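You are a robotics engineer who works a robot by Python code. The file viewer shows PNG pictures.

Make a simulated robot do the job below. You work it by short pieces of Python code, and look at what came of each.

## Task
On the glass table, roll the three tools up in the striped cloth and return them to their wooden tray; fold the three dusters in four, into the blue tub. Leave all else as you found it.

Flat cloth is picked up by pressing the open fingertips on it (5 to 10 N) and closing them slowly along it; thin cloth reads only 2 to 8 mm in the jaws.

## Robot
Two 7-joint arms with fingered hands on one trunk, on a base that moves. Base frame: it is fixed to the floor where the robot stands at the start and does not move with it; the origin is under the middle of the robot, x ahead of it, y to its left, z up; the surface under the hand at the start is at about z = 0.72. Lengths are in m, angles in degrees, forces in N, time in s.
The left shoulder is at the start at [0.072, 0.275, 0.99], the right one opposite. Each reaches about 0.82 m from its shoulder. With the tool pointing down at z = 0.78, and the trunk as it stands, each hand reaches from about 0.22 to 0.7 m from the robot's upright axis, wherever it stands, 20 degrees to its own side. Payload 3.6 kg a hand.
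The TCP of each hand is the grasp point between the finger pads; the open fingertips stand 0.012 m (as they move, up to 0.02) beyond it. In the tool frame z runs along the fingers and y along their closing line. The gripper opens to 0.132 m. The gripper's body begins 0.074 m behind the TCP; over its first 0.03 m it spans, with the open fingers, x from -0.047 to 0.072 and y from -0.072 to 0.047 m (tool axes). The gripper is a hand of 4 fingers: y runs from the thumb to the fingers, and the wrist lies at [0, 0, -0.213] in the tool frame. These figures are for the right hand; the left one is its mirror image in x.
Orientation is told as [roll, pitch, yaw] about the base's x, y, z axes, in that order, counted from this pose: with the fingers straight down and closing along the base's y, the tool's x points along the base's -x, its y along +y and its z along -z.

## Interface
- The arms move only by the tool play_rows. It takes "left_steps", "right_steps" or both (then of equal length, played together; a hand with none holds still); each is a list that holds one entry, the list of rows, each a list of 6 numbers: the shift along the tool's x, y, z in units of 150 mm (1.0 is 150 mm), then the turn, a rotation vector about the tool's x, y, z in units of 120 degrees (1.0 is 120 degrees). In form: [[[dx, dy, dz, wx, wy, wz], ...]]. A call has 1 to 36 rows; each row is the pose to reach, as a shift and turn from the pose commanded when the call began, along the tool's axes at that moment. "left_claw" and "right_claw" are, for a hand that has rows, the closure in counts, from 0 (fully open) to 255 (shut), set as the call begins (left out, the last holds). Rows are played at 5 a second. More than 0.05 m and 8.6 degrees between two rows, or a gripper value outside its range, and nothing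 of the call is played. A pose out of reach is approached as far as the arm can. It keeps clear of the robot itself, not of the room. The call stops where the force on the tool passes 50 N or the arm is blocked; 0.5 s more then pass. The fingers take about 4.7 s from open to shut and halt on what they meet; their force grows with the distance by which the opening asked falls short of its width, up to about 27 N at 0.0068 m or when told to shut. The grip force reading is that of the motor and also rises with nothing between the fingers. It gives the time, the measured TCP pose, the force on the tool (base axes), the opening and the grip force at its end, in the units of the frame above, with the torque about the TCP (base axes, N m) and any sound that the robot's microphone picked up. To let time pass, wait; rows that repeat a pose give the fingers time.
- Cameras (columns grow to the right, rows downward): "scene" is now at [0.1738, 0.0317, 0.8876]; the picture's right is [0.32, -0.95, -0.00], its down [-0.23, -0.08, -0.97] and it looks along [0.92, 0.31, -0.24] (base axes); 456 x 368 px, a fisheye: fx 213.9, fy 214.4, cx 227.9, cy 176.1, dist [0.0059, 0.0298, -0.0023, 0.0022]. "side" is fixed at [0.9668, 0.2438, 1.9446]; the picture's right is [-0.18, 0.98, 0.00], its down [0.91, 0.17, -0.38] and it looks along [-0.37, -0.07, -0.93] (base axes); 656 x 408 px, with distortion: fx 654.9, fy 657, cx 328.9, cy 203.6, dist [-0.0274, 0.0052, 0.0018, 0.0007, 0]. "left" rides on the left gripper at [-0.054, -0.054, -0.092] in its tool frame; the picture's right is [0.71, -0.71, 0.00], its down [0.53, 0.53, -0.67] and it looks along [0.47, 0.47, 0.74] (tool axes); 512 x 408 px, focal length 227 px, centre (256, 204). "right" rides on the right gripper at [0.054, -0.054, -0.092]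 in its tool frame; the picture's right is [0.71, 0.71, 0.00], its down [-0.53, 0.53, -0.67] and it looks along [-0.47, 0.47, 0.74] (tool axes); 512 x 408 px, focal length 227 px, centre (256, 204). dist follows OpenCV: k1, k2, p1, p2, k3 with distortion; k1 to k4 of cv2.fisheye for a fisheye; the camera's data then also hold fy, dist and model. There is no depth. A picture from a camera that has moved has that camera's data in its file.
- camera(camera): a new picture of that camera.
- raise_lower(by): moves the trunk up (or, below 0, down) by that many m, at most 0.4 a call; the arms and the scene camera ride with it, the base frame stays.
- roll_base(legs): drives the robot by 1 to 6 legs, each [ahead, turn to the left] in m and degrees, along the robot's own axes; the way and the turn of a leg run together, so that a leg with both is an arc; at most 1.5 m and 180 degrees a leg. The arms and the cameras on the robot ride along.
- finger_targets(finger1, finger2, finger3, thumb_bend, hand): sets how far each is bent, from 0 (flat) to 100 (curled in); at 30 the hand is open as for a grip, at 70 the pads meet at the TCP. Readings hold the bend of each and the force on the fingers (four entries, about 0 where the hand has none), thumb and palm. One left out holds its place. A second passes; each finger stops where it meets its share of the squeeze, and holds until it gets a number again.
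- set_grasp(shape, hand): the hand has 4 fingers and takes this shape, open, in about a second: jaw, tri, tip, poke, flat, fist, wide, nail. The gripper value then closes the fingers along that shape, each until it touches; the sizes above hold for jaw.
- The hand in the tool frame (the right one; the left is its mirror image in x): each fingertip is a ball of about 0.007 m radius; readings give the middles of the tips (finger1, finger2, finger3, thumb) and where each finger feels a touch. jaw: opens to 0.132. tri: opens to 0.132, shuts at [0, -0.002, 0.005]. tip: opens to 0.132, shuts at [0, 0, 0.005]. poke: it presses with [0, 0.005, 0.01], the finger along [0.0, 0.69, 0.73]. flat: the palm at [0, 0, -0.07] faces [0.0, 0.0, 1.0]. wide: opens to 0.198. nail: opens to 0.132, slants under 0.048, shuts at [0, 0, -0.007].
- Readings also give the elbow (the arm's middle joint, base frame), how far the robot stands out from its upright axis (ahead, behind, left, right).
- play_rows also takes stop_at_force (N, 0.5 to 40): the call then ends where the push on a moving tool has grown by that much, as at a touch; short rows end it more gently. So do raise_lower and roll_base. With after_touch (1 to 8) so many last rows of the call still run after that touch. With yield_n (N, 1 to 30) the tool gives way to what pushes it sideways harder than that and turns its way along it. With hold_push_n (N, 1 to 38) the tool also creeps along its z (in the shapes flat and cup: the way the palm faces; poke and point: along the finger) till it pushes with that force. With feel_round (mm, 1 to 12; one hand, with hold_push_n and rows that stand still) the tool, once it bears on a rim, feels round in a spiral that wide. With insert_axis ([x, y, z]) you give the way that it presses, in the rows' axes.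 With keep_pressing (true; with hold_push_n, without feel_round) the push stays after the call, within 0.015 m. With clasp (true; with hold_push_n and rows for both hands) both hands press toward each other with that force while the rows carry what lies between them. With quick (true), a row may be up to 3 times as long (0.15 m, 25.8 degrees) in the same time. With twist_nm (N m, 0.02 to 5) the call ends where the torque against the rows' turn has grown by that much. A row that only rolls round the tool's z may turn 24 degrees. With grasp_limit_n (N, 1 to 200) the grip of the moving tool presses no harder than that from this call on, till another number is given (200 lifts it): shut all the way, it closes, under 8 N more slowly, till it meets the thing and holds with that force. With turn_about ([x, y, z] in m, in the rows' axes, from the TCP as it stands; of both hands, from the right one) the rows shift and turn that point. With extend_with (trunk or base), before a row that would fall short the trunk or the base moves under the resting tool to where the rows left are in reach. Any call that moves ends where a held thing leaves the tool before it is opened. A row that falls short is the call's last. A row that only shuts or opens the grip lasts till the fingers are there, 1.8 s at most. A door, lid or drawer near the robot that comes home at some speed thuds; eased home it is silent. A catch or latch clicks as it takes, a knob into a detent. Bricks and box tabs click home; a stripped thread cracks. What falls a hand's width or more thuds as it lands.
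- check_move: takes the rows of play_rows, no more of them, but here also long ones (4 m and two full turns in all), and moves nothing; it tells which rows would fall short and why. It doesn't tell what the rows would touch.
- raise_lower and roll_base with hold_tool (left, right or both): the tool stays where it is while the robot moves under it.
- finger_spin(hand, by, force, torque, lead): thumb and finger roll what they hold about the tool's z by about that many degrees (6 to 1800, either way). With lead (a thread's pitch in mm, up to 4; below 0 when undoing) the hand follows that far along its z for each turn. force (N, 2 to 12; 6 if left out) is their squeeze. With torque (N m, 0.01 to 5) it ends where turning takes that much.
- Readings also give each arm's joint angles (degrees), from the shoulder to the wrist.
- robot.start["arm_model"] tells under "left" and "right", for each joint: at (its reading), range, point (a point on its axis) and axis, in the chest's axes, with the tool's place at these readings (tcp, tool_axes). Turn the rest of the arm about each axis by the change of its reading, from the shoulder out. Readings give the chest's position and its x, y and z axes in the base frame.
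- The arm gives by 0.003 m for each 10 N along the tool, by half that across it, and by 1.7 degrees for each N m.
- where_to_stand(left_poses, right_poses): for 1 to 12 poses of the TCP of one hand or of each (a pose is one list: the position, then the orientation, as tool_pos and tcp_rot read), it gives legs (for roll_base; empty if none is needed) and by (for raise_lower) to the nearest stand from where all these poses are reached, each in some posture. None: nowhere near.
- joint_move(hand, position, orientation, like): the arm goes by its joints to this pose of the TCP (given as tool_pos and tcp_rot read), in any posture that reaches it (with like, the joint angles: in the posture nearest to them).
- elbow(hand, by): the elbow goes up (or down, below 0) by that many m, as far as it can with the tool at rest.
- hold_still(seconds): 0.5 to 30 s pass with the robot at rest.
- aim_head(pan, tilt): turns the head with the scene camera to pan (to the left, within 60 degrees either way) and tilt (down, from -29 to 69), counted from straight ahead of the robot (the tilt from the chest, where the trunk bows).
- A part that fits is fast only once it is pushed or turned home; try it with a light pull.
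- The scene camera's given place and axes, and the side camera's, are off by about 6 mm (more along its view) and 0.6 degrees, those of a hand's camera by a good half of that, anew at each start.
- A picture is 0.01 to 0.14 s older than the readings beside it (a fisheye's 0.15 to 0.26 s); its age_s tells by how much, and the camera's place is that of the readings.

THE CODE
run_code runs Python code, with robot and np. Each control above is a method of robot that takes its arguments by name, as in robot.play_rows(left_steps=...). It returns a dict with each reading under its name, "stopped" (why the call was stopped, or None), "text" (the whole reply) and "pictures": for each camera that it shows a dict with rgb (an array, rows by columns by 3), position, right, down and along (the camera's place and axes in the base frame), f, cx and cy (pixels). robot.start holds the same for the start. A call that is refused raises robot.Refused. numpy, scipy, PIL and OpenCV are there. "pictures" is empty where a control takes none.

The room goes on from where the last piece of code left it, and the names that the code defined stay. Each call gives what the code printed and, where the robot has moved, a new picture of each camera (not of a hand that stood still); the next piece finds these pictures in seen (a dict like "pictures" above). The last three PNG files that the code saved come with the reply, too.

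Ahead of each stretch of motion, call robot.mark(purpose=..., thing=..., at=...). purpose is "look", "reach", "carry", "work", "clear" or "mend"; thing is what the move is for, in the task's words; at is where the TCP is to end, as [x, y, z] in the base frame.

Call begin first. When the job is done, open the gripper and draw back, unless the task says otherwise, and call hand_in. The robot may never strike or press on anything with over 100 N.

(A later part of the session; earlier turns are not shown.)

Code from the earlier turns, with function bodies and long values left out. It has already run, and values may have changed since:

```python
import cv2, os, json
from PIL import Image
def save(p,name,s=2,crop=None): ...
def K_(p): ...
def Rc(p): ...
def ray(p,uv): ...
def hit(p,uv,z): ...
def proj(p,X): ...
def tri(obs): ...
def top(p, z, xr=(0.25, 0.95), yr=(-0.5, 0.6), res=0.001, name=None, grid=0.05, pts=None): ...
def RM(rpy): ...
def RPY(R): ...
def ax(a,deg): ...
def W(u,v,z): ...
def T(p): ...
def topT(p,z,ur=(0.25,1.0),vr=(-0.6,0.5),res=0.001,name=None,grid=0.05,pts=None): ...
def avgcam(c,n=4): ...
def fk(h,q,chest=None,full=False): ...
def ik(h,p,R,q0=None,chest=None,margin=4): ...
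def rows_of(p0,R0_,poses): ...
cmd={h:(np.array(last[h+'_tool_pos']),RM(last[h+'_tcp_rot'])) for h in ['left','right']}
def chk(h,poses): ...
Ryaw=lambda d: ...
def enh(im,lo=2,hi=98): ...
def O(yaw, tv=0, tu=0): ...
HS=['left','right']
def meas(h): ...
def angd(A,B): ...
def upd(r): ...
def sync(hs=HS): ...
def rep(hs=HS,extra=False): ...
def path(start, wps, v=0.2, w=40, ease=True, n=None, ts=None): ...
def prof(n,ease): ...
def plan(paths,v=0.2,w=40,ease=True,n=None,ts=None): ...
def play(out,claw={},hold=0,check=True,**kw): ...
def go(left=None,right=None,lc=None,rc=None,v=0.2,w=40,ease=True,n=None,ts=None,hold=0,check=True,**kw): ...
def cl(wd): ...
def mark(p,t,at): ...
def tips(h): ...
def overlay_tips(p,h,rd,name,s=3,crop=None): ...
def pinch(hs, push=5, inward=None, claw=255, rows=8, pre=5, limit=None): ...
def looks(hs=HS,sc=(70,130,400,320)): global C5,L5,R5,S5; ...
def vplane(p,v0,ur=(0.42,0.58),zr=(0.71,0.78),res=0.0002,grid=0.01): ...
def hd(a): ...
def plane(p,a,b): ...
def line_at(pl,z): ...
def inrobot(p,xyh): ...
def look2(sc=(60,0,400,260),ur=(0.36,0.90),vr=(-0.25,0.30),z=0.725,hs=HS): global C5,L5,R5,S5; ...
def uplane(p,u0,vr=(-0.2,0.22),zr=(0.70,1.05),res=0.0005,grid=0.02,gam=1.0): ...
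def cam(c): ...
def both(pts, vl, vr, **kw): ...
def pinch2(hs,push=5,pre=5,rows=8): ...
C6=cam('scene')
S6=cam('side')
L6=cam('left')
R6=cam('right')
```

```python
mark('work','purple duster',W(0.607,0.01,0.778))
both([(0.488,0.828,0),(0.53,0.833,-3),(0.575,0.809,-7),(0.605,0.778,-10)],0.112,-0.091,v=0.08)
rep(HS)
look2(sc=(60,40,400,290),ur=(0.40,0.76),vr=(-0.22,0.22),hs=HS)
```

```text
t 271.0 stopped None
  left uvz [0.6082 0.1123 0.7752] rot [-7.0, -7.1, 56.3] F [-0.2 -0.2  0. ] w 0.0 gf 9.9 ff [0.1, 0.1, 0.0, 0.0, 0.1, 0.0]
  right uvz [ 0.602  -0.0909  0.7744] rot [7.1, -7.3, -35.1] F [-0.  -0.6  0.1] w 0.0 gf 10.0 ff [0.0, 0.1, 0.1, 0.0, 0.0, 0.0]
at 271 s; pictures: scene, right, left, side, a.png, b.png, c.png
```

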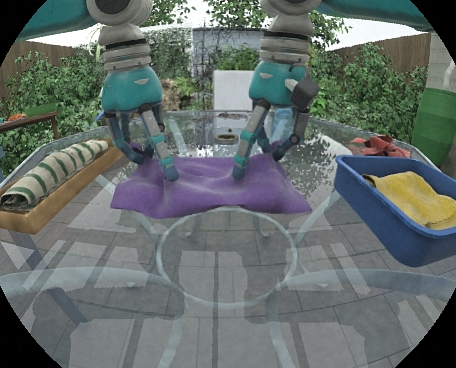

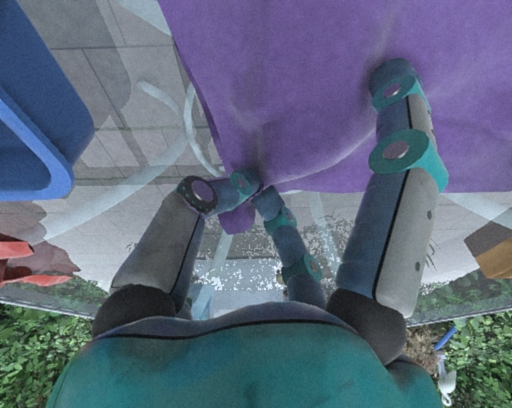

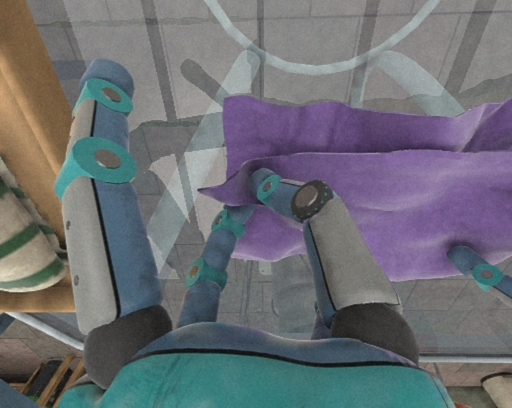

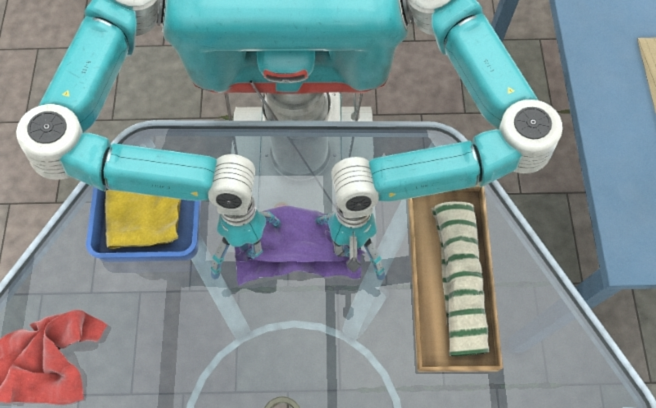

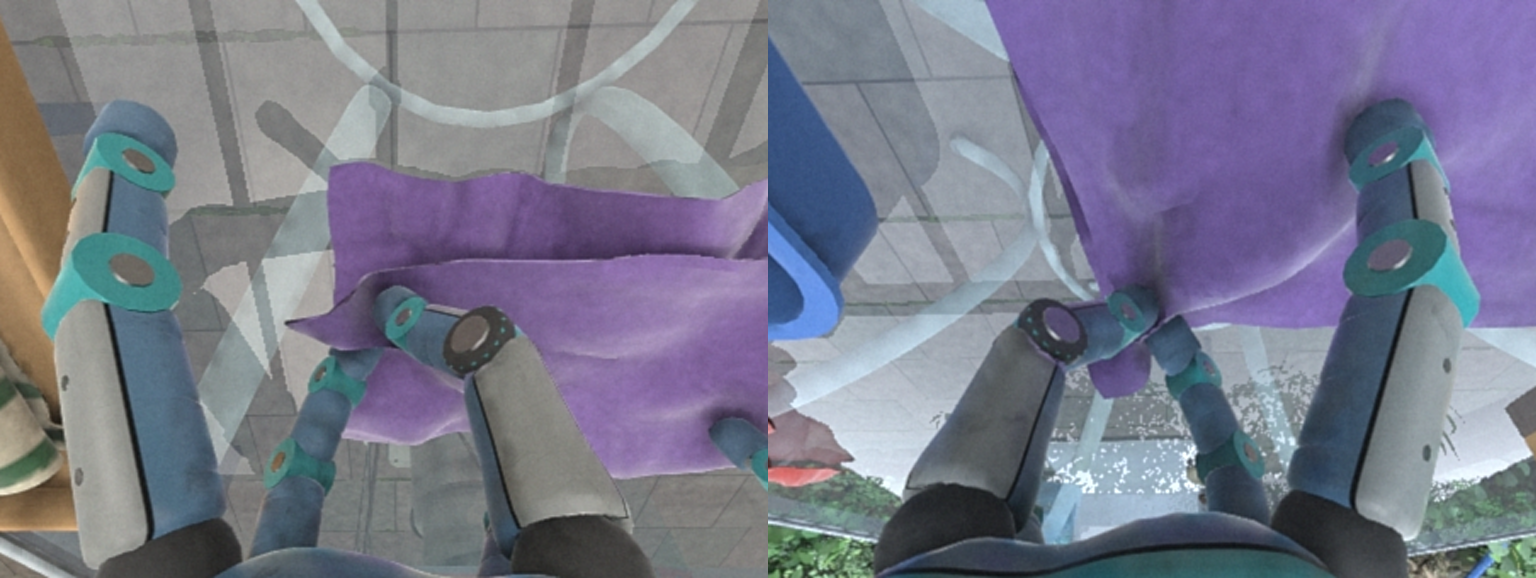

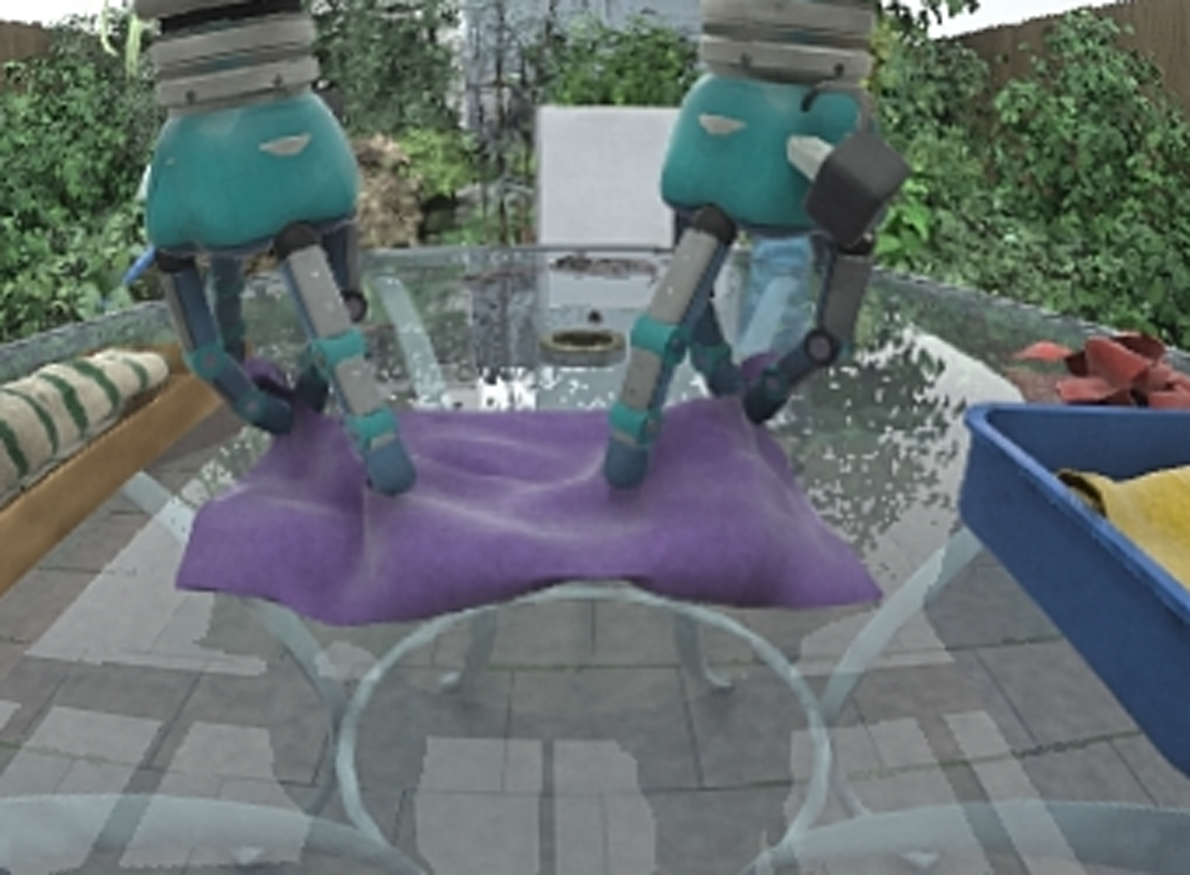

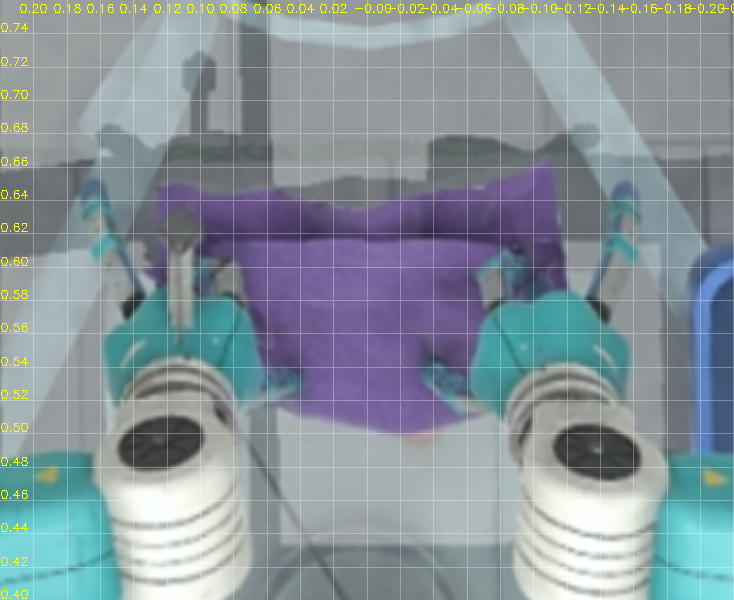

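```python
mark('work','purple duster',W(0.633,0.01,0.752))
go(left=[(W(0.628,0.112,0.772),O(-315,-7)),(W(0.633,0.111,0.755),O(-315,-3))],right=[(W(0.632,-0.091,0.771),O(-43,-7)),(W(0.639,-0.092,0.753),O(-43,-3))],v=0.05)
rep(HS)
look2(sc=(60,40,400,290),ur=(0.44,0.76),vr=(-0.22,0.22),hs=HS)
```

```text
t 272.5 stopped None
  left uvz [0.6334 0.1108 0.7524] rot [-2.0, -2.2, 55.9] F [ 0.4 -0.5  0.8] w 0.0 gf 9.7 ff [0.0, 0.0, 0.1, 0.0, 0.0, 0.1]
  right uvz [ 0.6394 -0.0926  0.7511] rot [2.1, -2.2, -32.9] F [-0.  -0.1  0.5] w 0.0 gf 9.7 ff [0.0, 0.0, 0.1, 0.1, 0.0, 0.0]
at 273 s; pictures: scene, right, left, side, a.png, b.png, c.png
```

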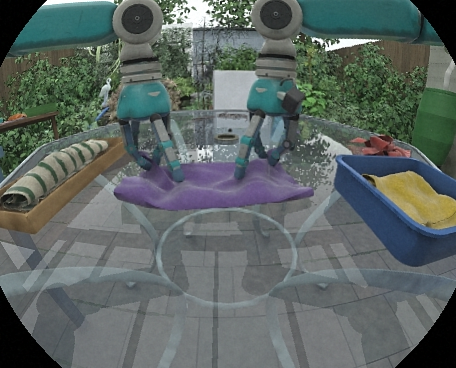

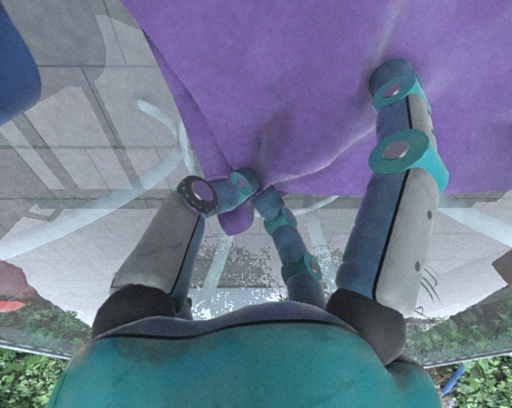

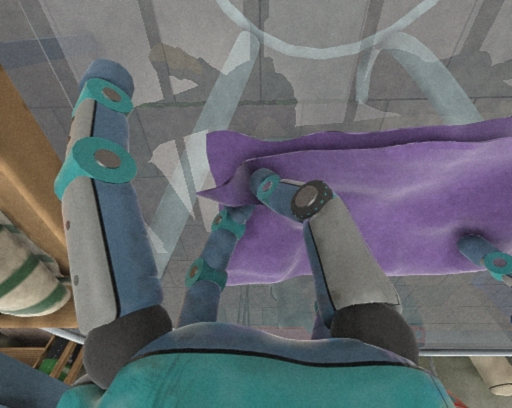

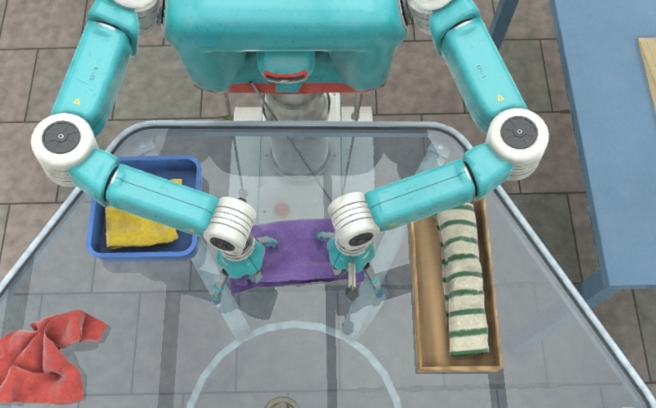

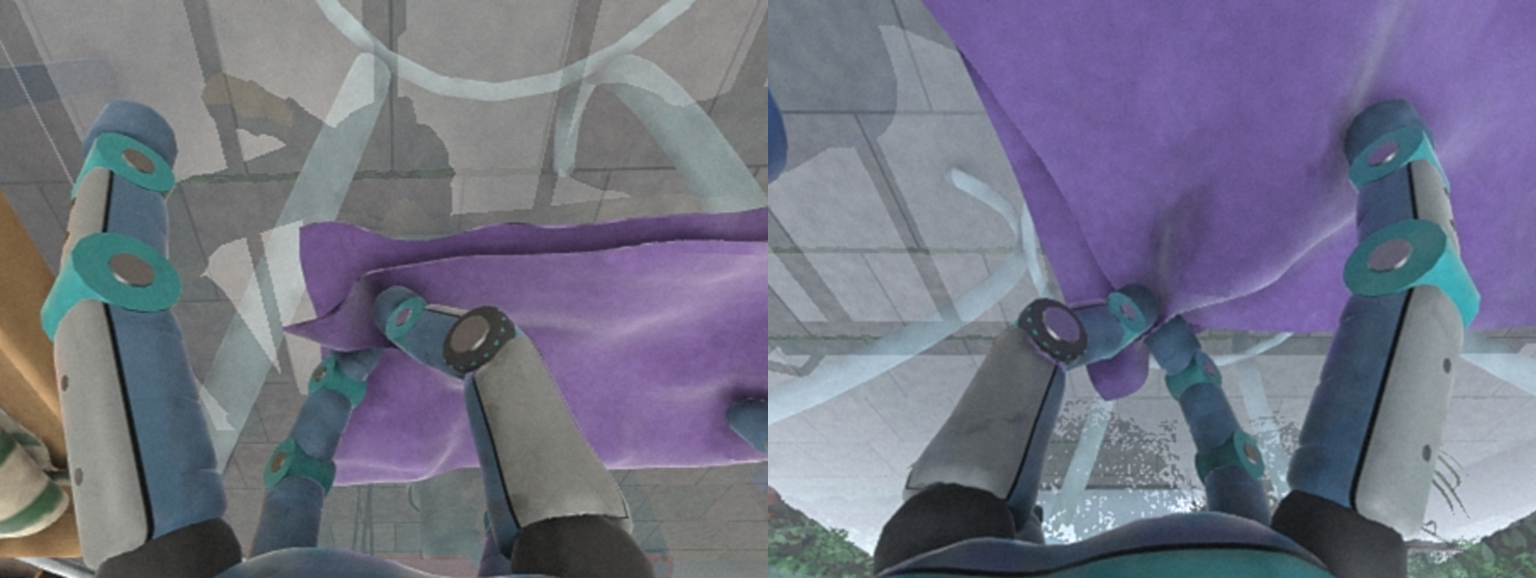

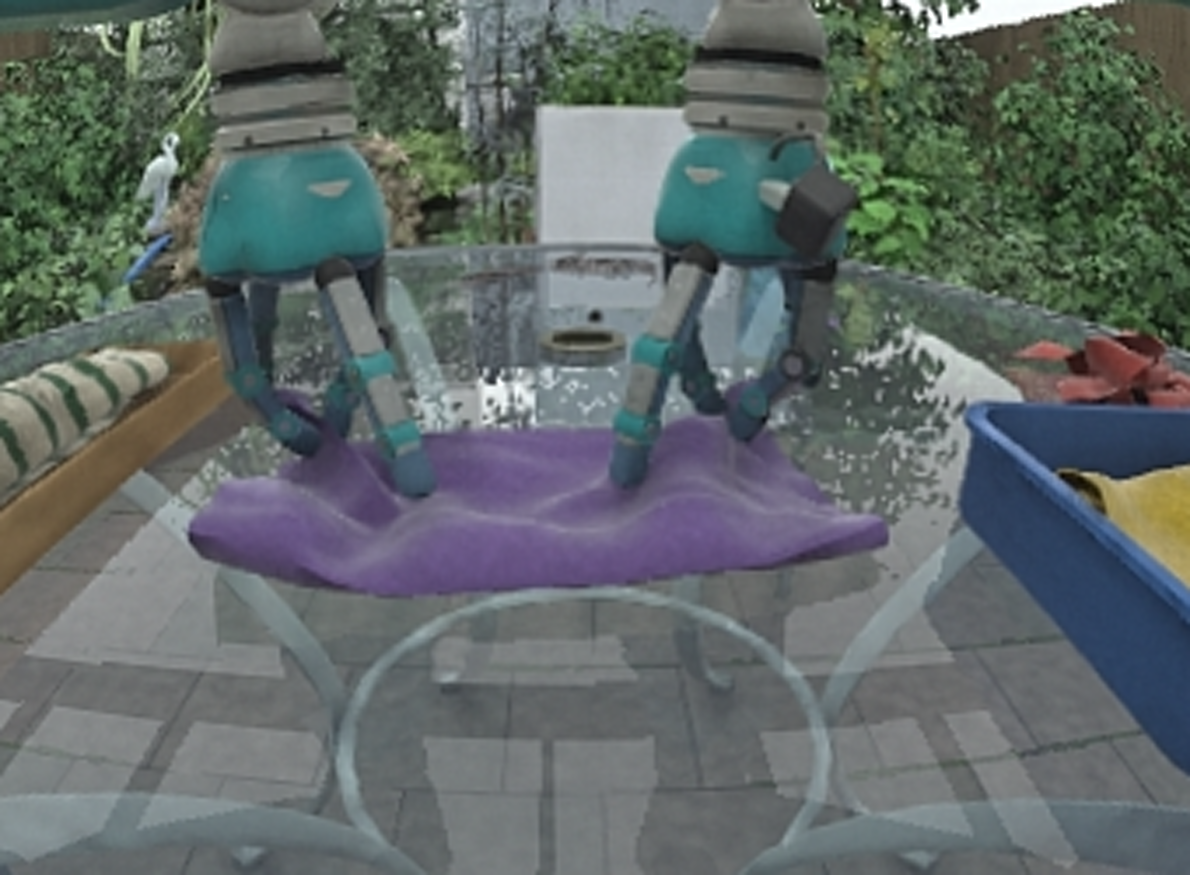

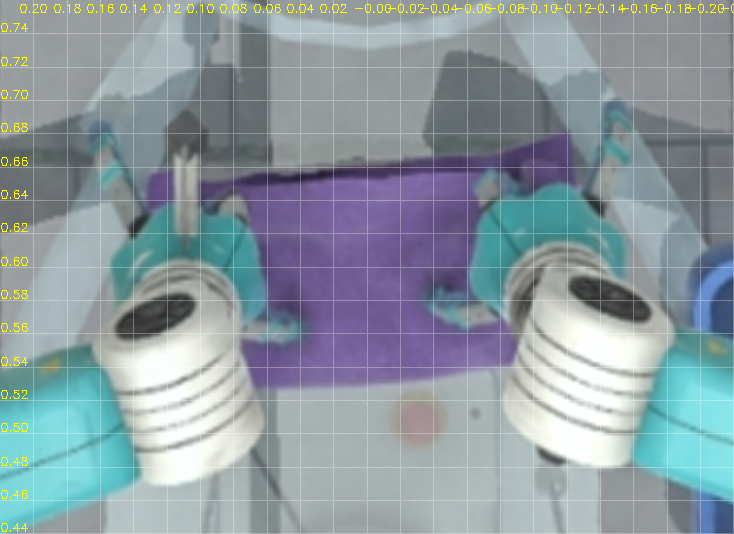

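```python
mark('clear','purple duster',W(0.63,0.01,0.80))
go(left=[(W(0.634,0.111,0.748),O(-315,-2))],right=[(W(0.643,-0.092,0.746),O(-43,-2))],lc=cl(0.036),rc=cl(0.036),n=2,hold=2)
go(left=[(W(0.637,0.114,0.775),O(-315,-2)),(W(0.61,0.17,0.83),O(-295)),(W(0.56,0.22,0.86),O(-265))],right=[(W(0.646,-0.095,0.775),O(-43,-2)),(W(0.635,-0.085,0.80),O(-30)),(W(0.615,-0.05,0.805),O(-12))],v=0.12)
rep(HS)
look2(sc=(60,40,400,290),ur=(0.44,0.76),vr=(-0.22,0.22),hs=HS)
```

```text
t 276.4 stopped None
  left uvz [0.5594 0.2199 0.8581] rot [-0.2, 0.2, 105.4] F [-0.  -0.1  0.2] w 0.0367 gf 0.1 ff [0.1, 0.0, 0.0, 0.0, 0.0, 0.0]
  right uvz [ 0.6152 -0.05    0.8032] rot [0.2, 0.2, -1.8] F [ 0.3 -0.3  0.5] w 0.0367 gf 0.0 ff [0.2, 0.0, 0.1, 0.0, 0.1, 0.0]
at 276 s; pictures: scene, right, left, side, a.png, b.png, c.png
```

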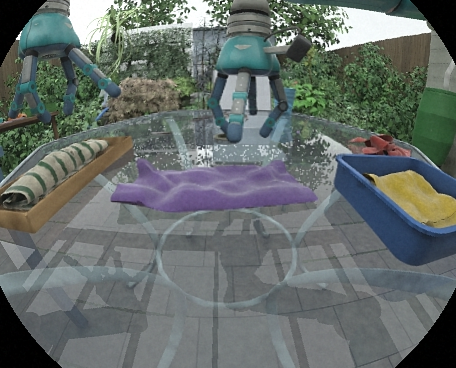

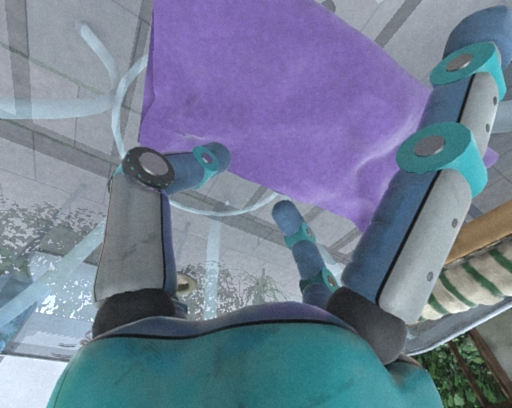

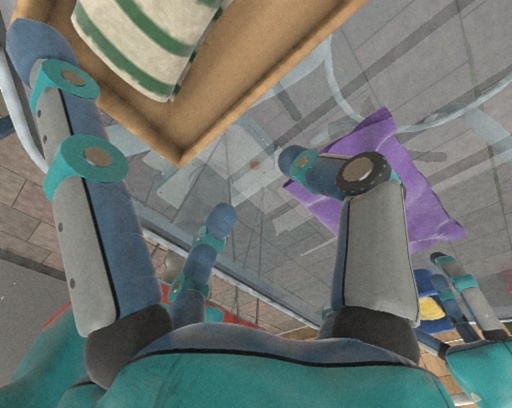

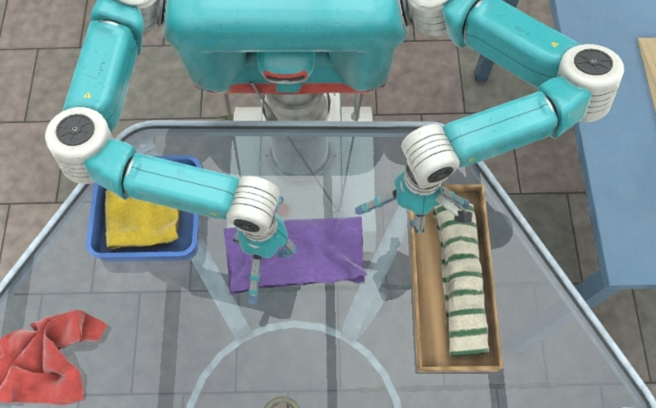

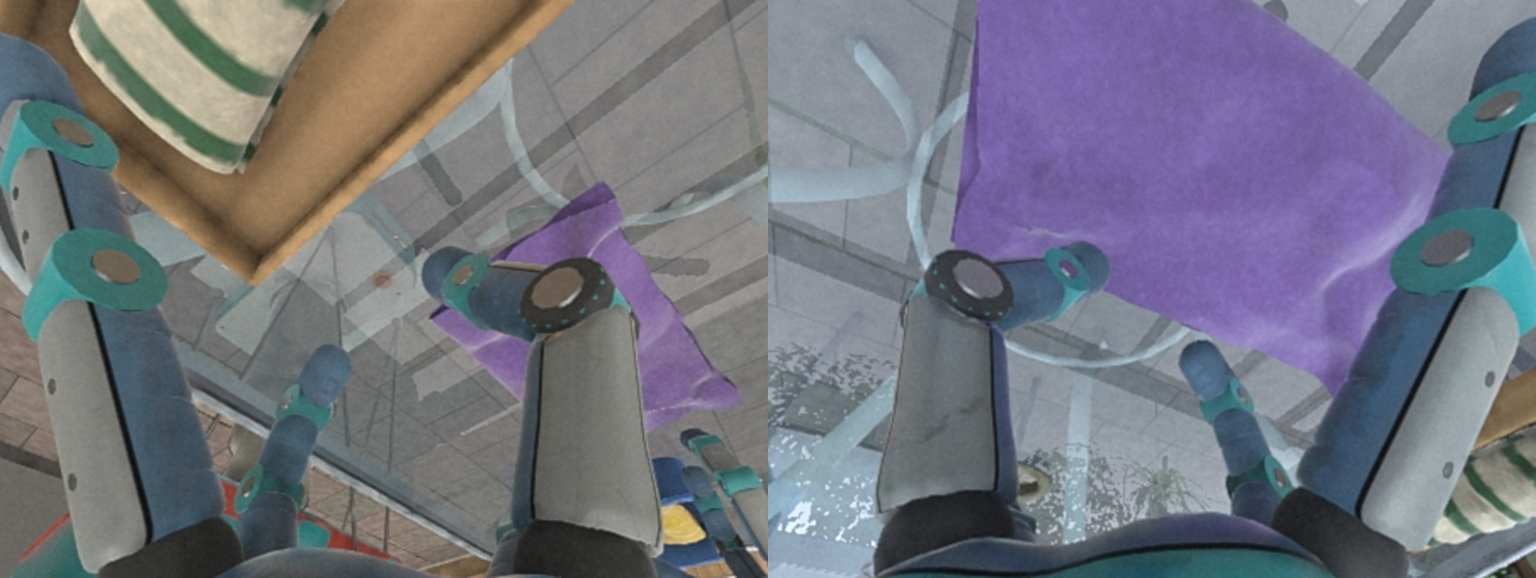

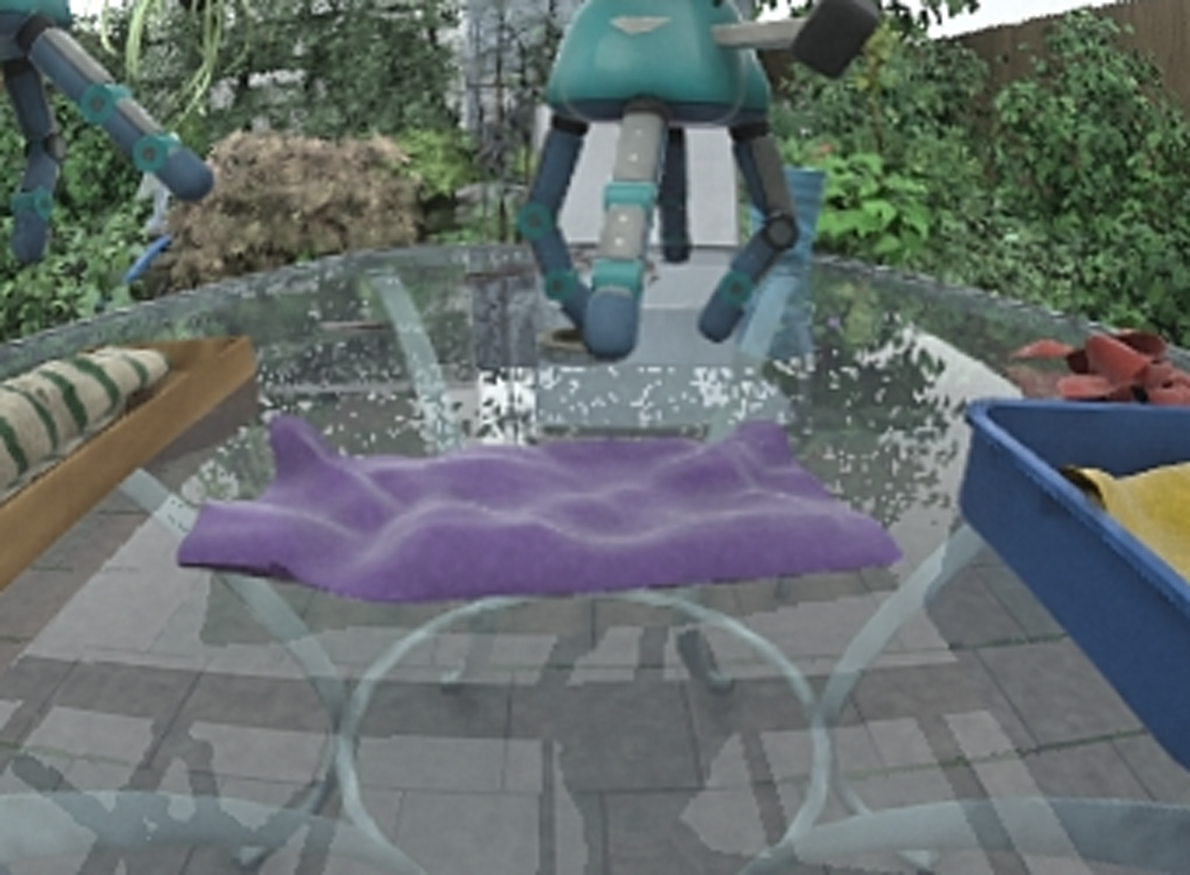

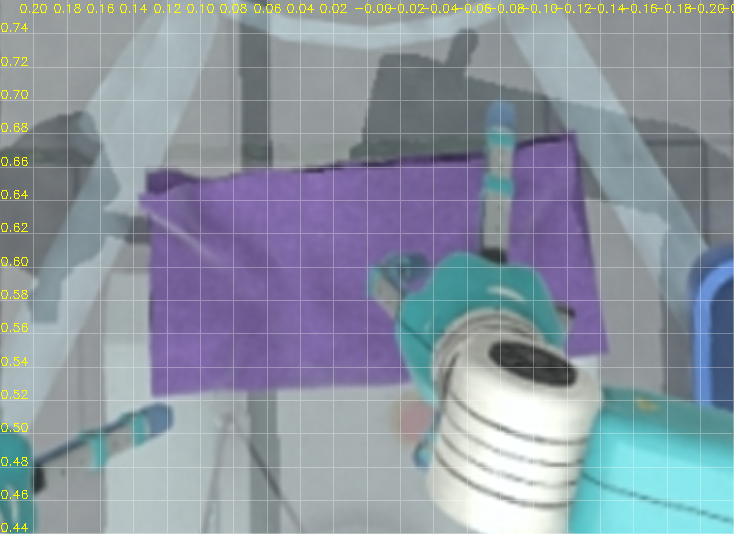

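```python
mark('reach','purple duster',W(0.592,-0.0055,0.732))
go(right=[(W(0.597,-0.012,0.78),O(3)),(W(0.592,-0.0055,0.739),O(5.5))],rc=cl(0.062),v=0.09)
play({'right':[cmd['right']]*6},hold_push_n=6,keep_pressing=True,check=False); rep(['right'])
mark('work','purple duster',W(0.592,-0.0055,0.73))
r=play({'right':[cmd['right']]*5},{'right':255},hold_push_n=7,check=False); rep(['right'],True)
look2(sc=(60,40,400,290),ur=(0.44,0.76),vr=(-0.22,0.22),hs=['right'])
```

```text
t 279.5 stopped None
  right uvz [ 0.5921 -0.0053  0.731 ] rot [0.0, 0.0, 15.5] F [0.5 0.  5.2] w 0.0621 gf 0.0 ff [0.1, 0.0, 0.0, 0.0, 0.0, 0.0]
t 284.0 stopped None
  right uvz [ 0.592  -0.0048  0.7318] rot [0.2, -0.1, 15.9] F [0.5 0.4 7.2] w 0.0 gf 9.6 ff [0.1, 0.0, 0.0, 0.0, 0.0, 0.0]
    tips [[0.0768, -0.0002, 0.0044], [0.0001, 0.0083, 0.0064], [-0.0748, 0.0002, 0.0038], [0.0003, -0.0053, 0.0067]] bend [26.0, 68.0, 28.0, 70.0] q [95.4, 23.0, -79.6, 85.2, 89.5, -83.0, -14.0]
at 284 s; pictures: scene, right, side, a.png, b.png, c.png
```

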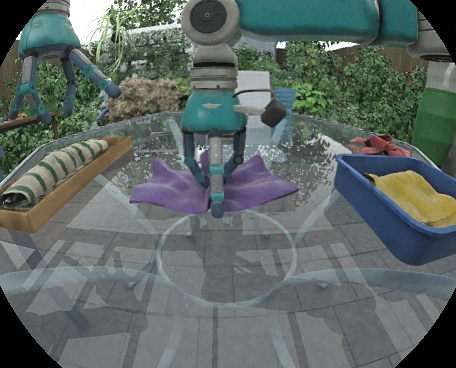

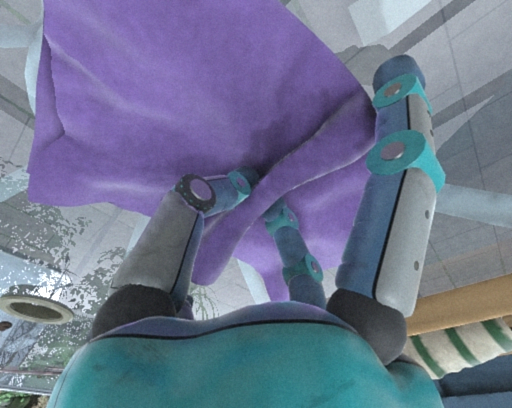

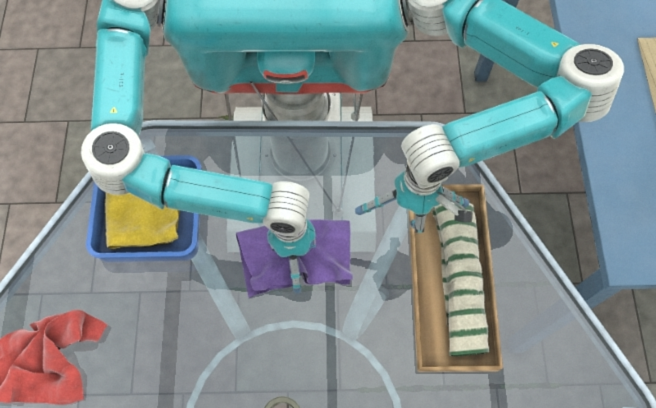

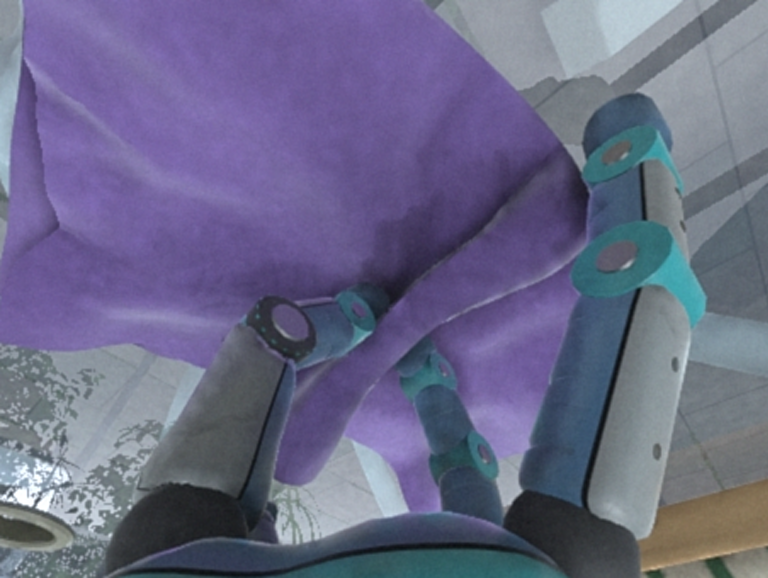

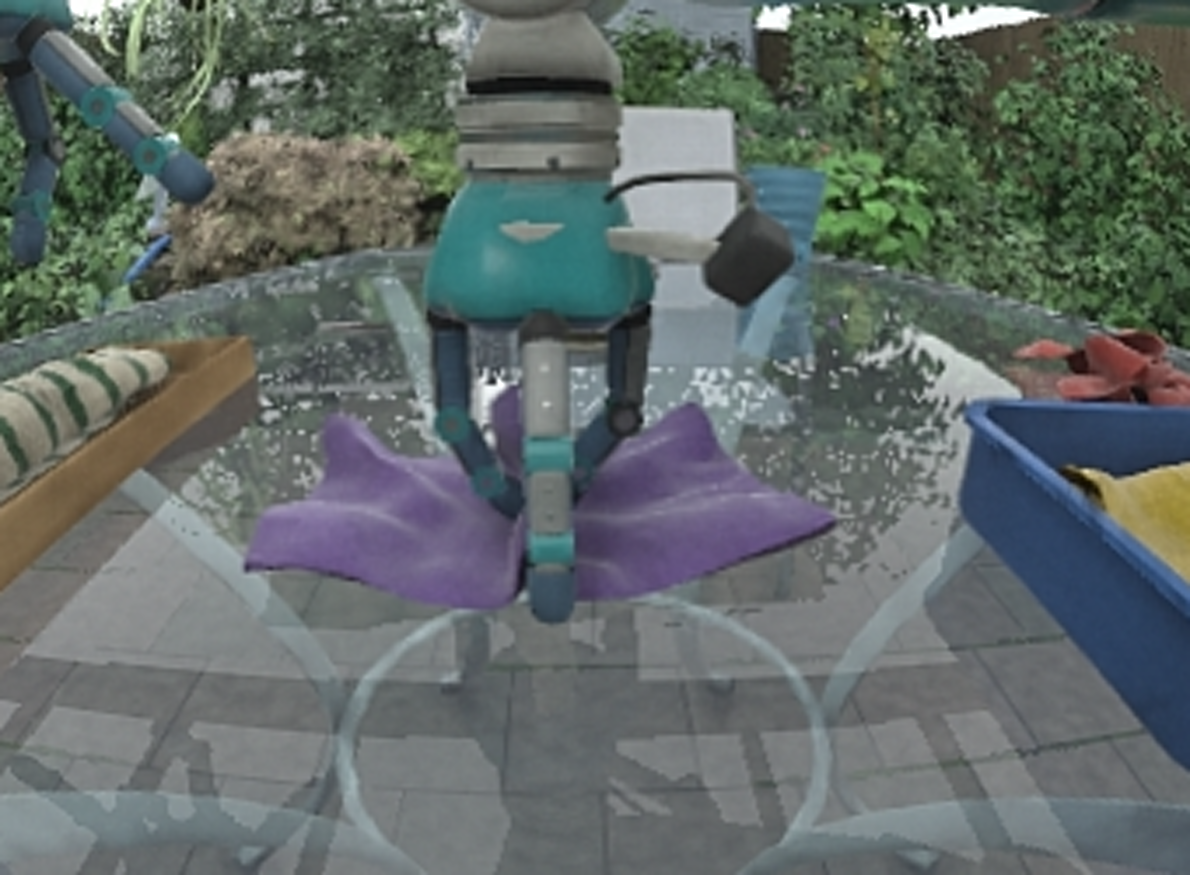

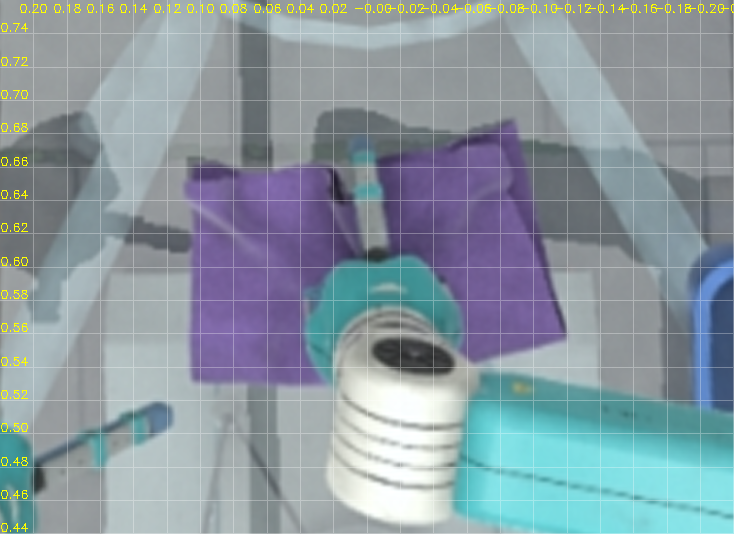

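```python
mark('carry','purple duster',W(0.518,-0.09,0.868))
go(right=[(W(0.592,-0.0055,0.78),O(5.5)),(W(0.585,-0.012,0.835),O(4)),(W(0.55,-0.045,0.862),O(2)),(W(0.518,-0.09,0.868),O(0))],v=0.09)
rep(['right'],True); look2(sc=(130,0,456,280),ur=(0.36,0.66),vr=(-0.45,0.1),hs=['right'])
```

```text
t 286.9 stopped None
  right uvz [ 0.5184 -0.0907  0.8644] rot [-0.4, 0.0, 10.5] F [ 0.2 -0.   0.3] w 0.0 gf 10.0 ff [0.1, 0.0, 0.1, 0.0, 0.0, 0.0]
    tips [[0.0751, 0.0, 0.0044], [0.0001, 0.0083, 0.0064], [-0.0748, 0.0002, 0.0038], [0.0003, -0.0053, 0.0067]] bend [28.0, 68.0, 28.0, 70.0] q [102.4, 43.4, -68.3, 112.9, 103.4, -93.4, 2.3]
at 288 s; pictures: scene, right, side, a.png, b.png, c.png
```

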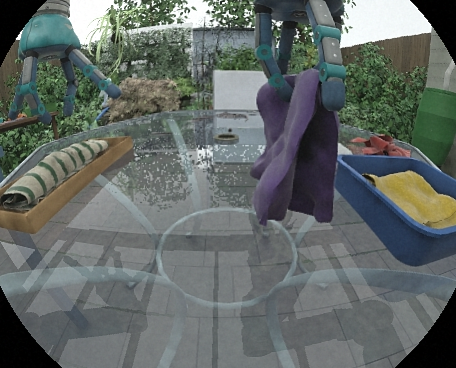

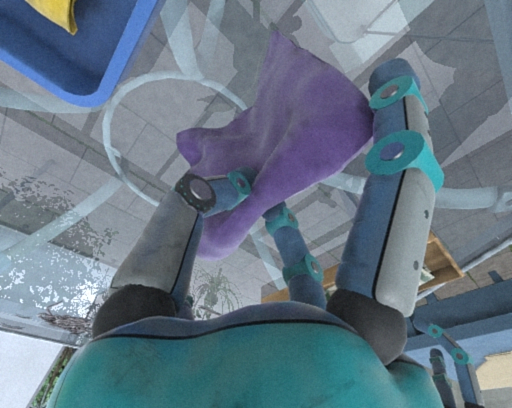

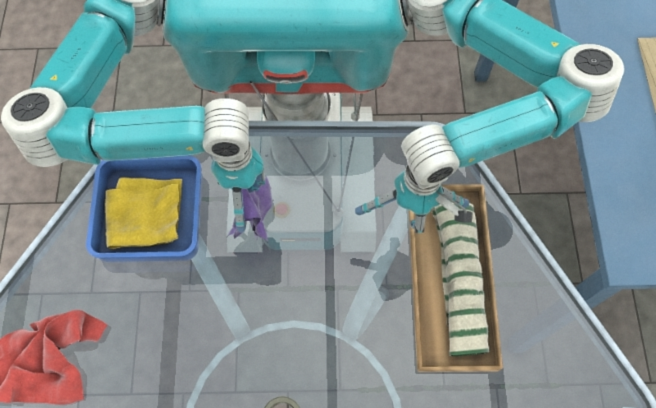

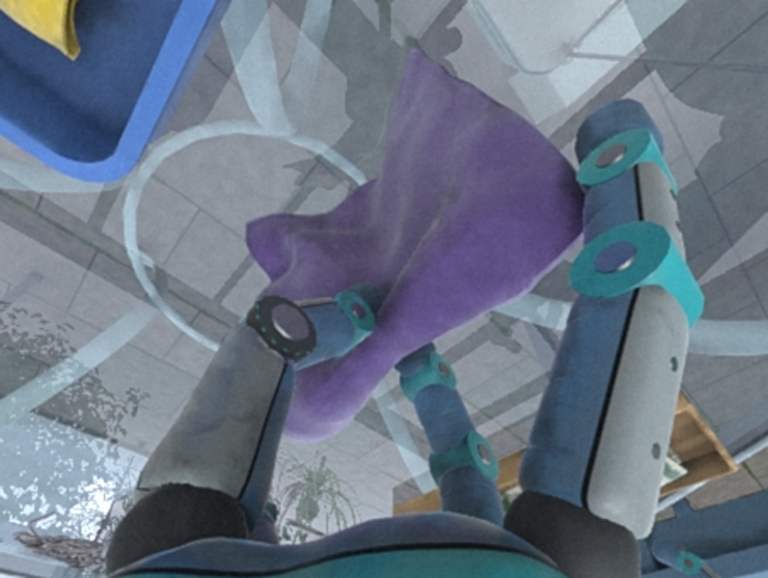

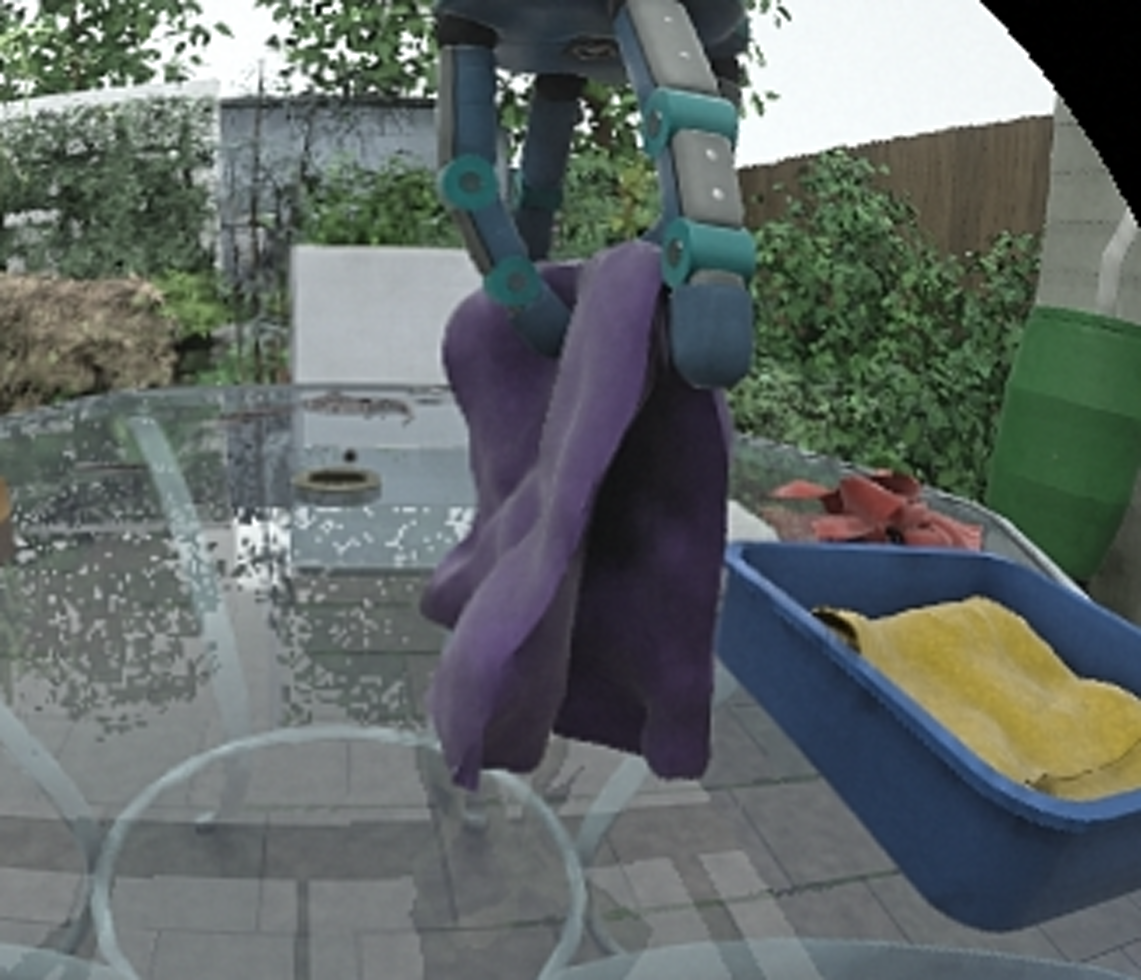

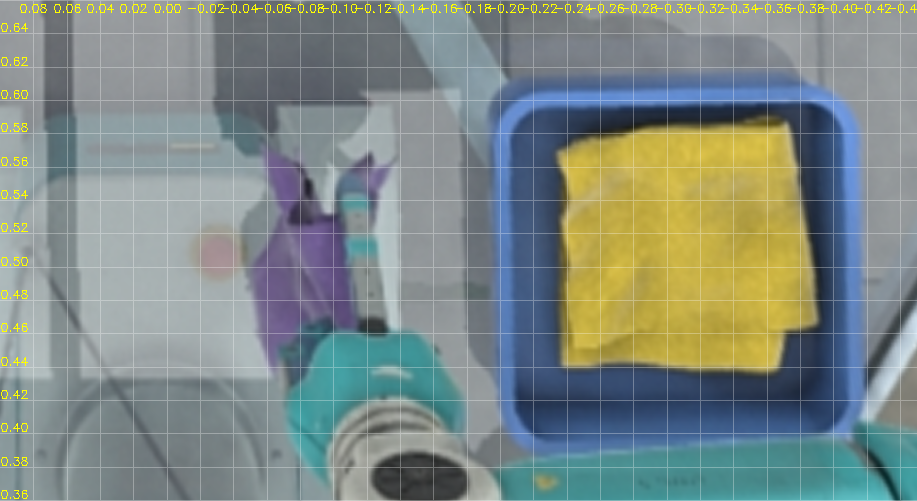

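```python
mark('carry','purple duster',W(0.512,-0.328,0.80))
go(right=[(W(0.514,-0.19,0.854),O(0,0,-14)),(W(0.513,-0.255,0.828),O(0,0,-27)),(W(0.512,-0.30,0.808),O(0,0,-36)),(W(0.512,-0.328,0.80),O(0,0,-40))],v=0.11)
rep(['right'],True); look2(sc=(290,80,456,270),ur=(0.36,0.66),vr=(-0.48,-0.12),hs=['right'])
```

```text
t 291.6 stopped None
  right uvz [ 0.5102 -0.328   0.7972] rot [39.9, 0.1, 10.1] F [-0.4 -0.2  0.2] w 0.0 gf 9.9 ff [0.1, 0.1, 0.0, 0.0, 0.0, 0.0]
    tips [[0.0751, 0.0, 0.0044], [0.0001, 0.0083, 0.0064], [-0.0748, 0.0002, 0.0038], [0.0003, -0.0053, 0.0067]] bend [28.0, 68.0, 28.0, 70.0] q [49.7, 101.3, -52.0, 119.8, 135.2, -55.7, -73.0]
at 292 s; pictures: scene, right, side, a.png, b.png, c.png
```

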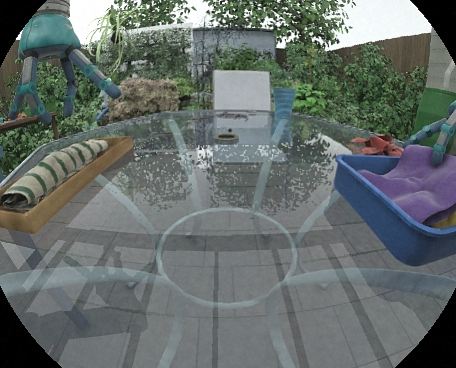

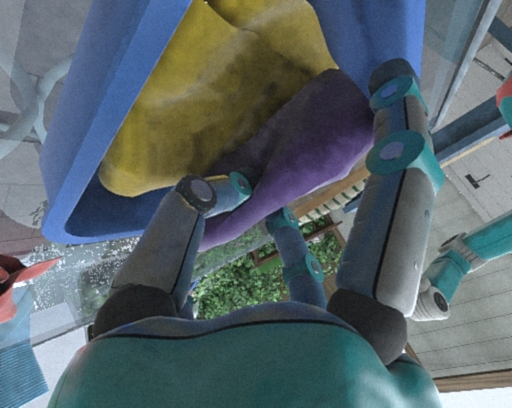

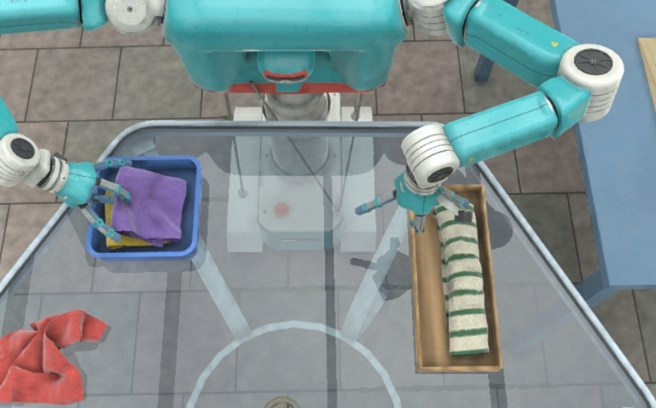

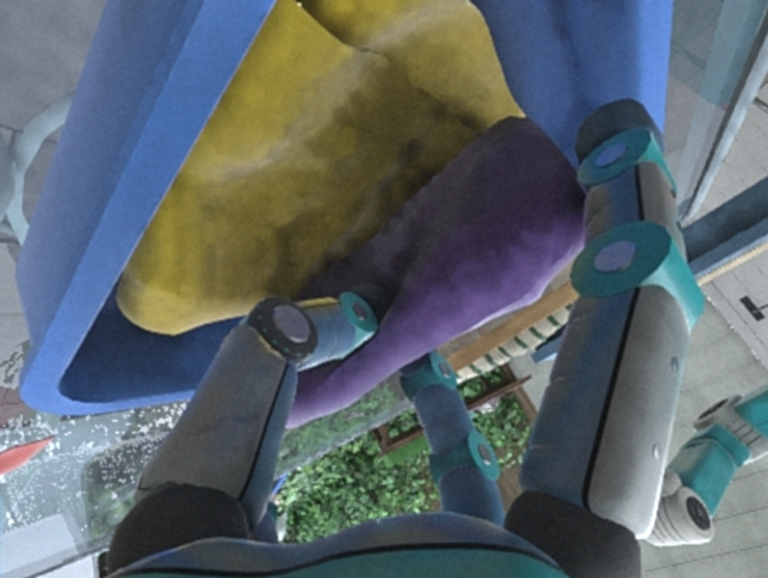

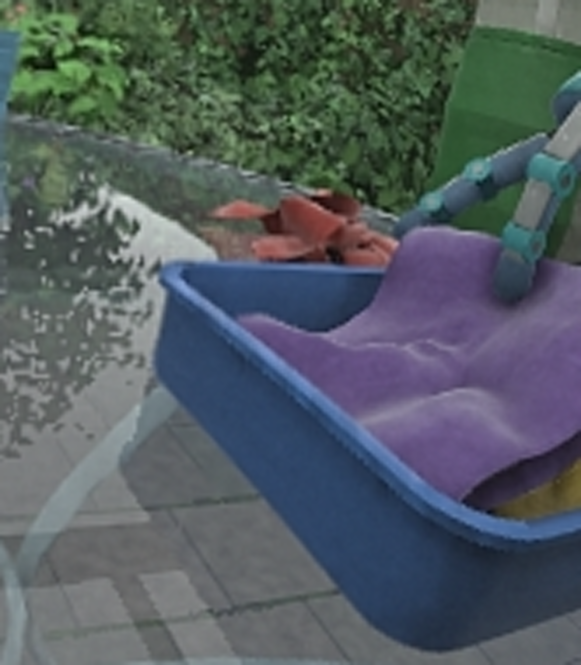

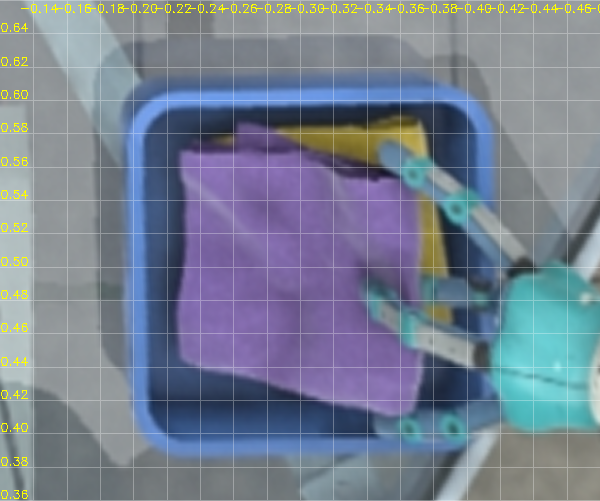

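```python
S6=avgcam('side',10); save(S6,'a.png',9,(85,150,205,265))
```

```text
at 292 s; pictures: a.png
```

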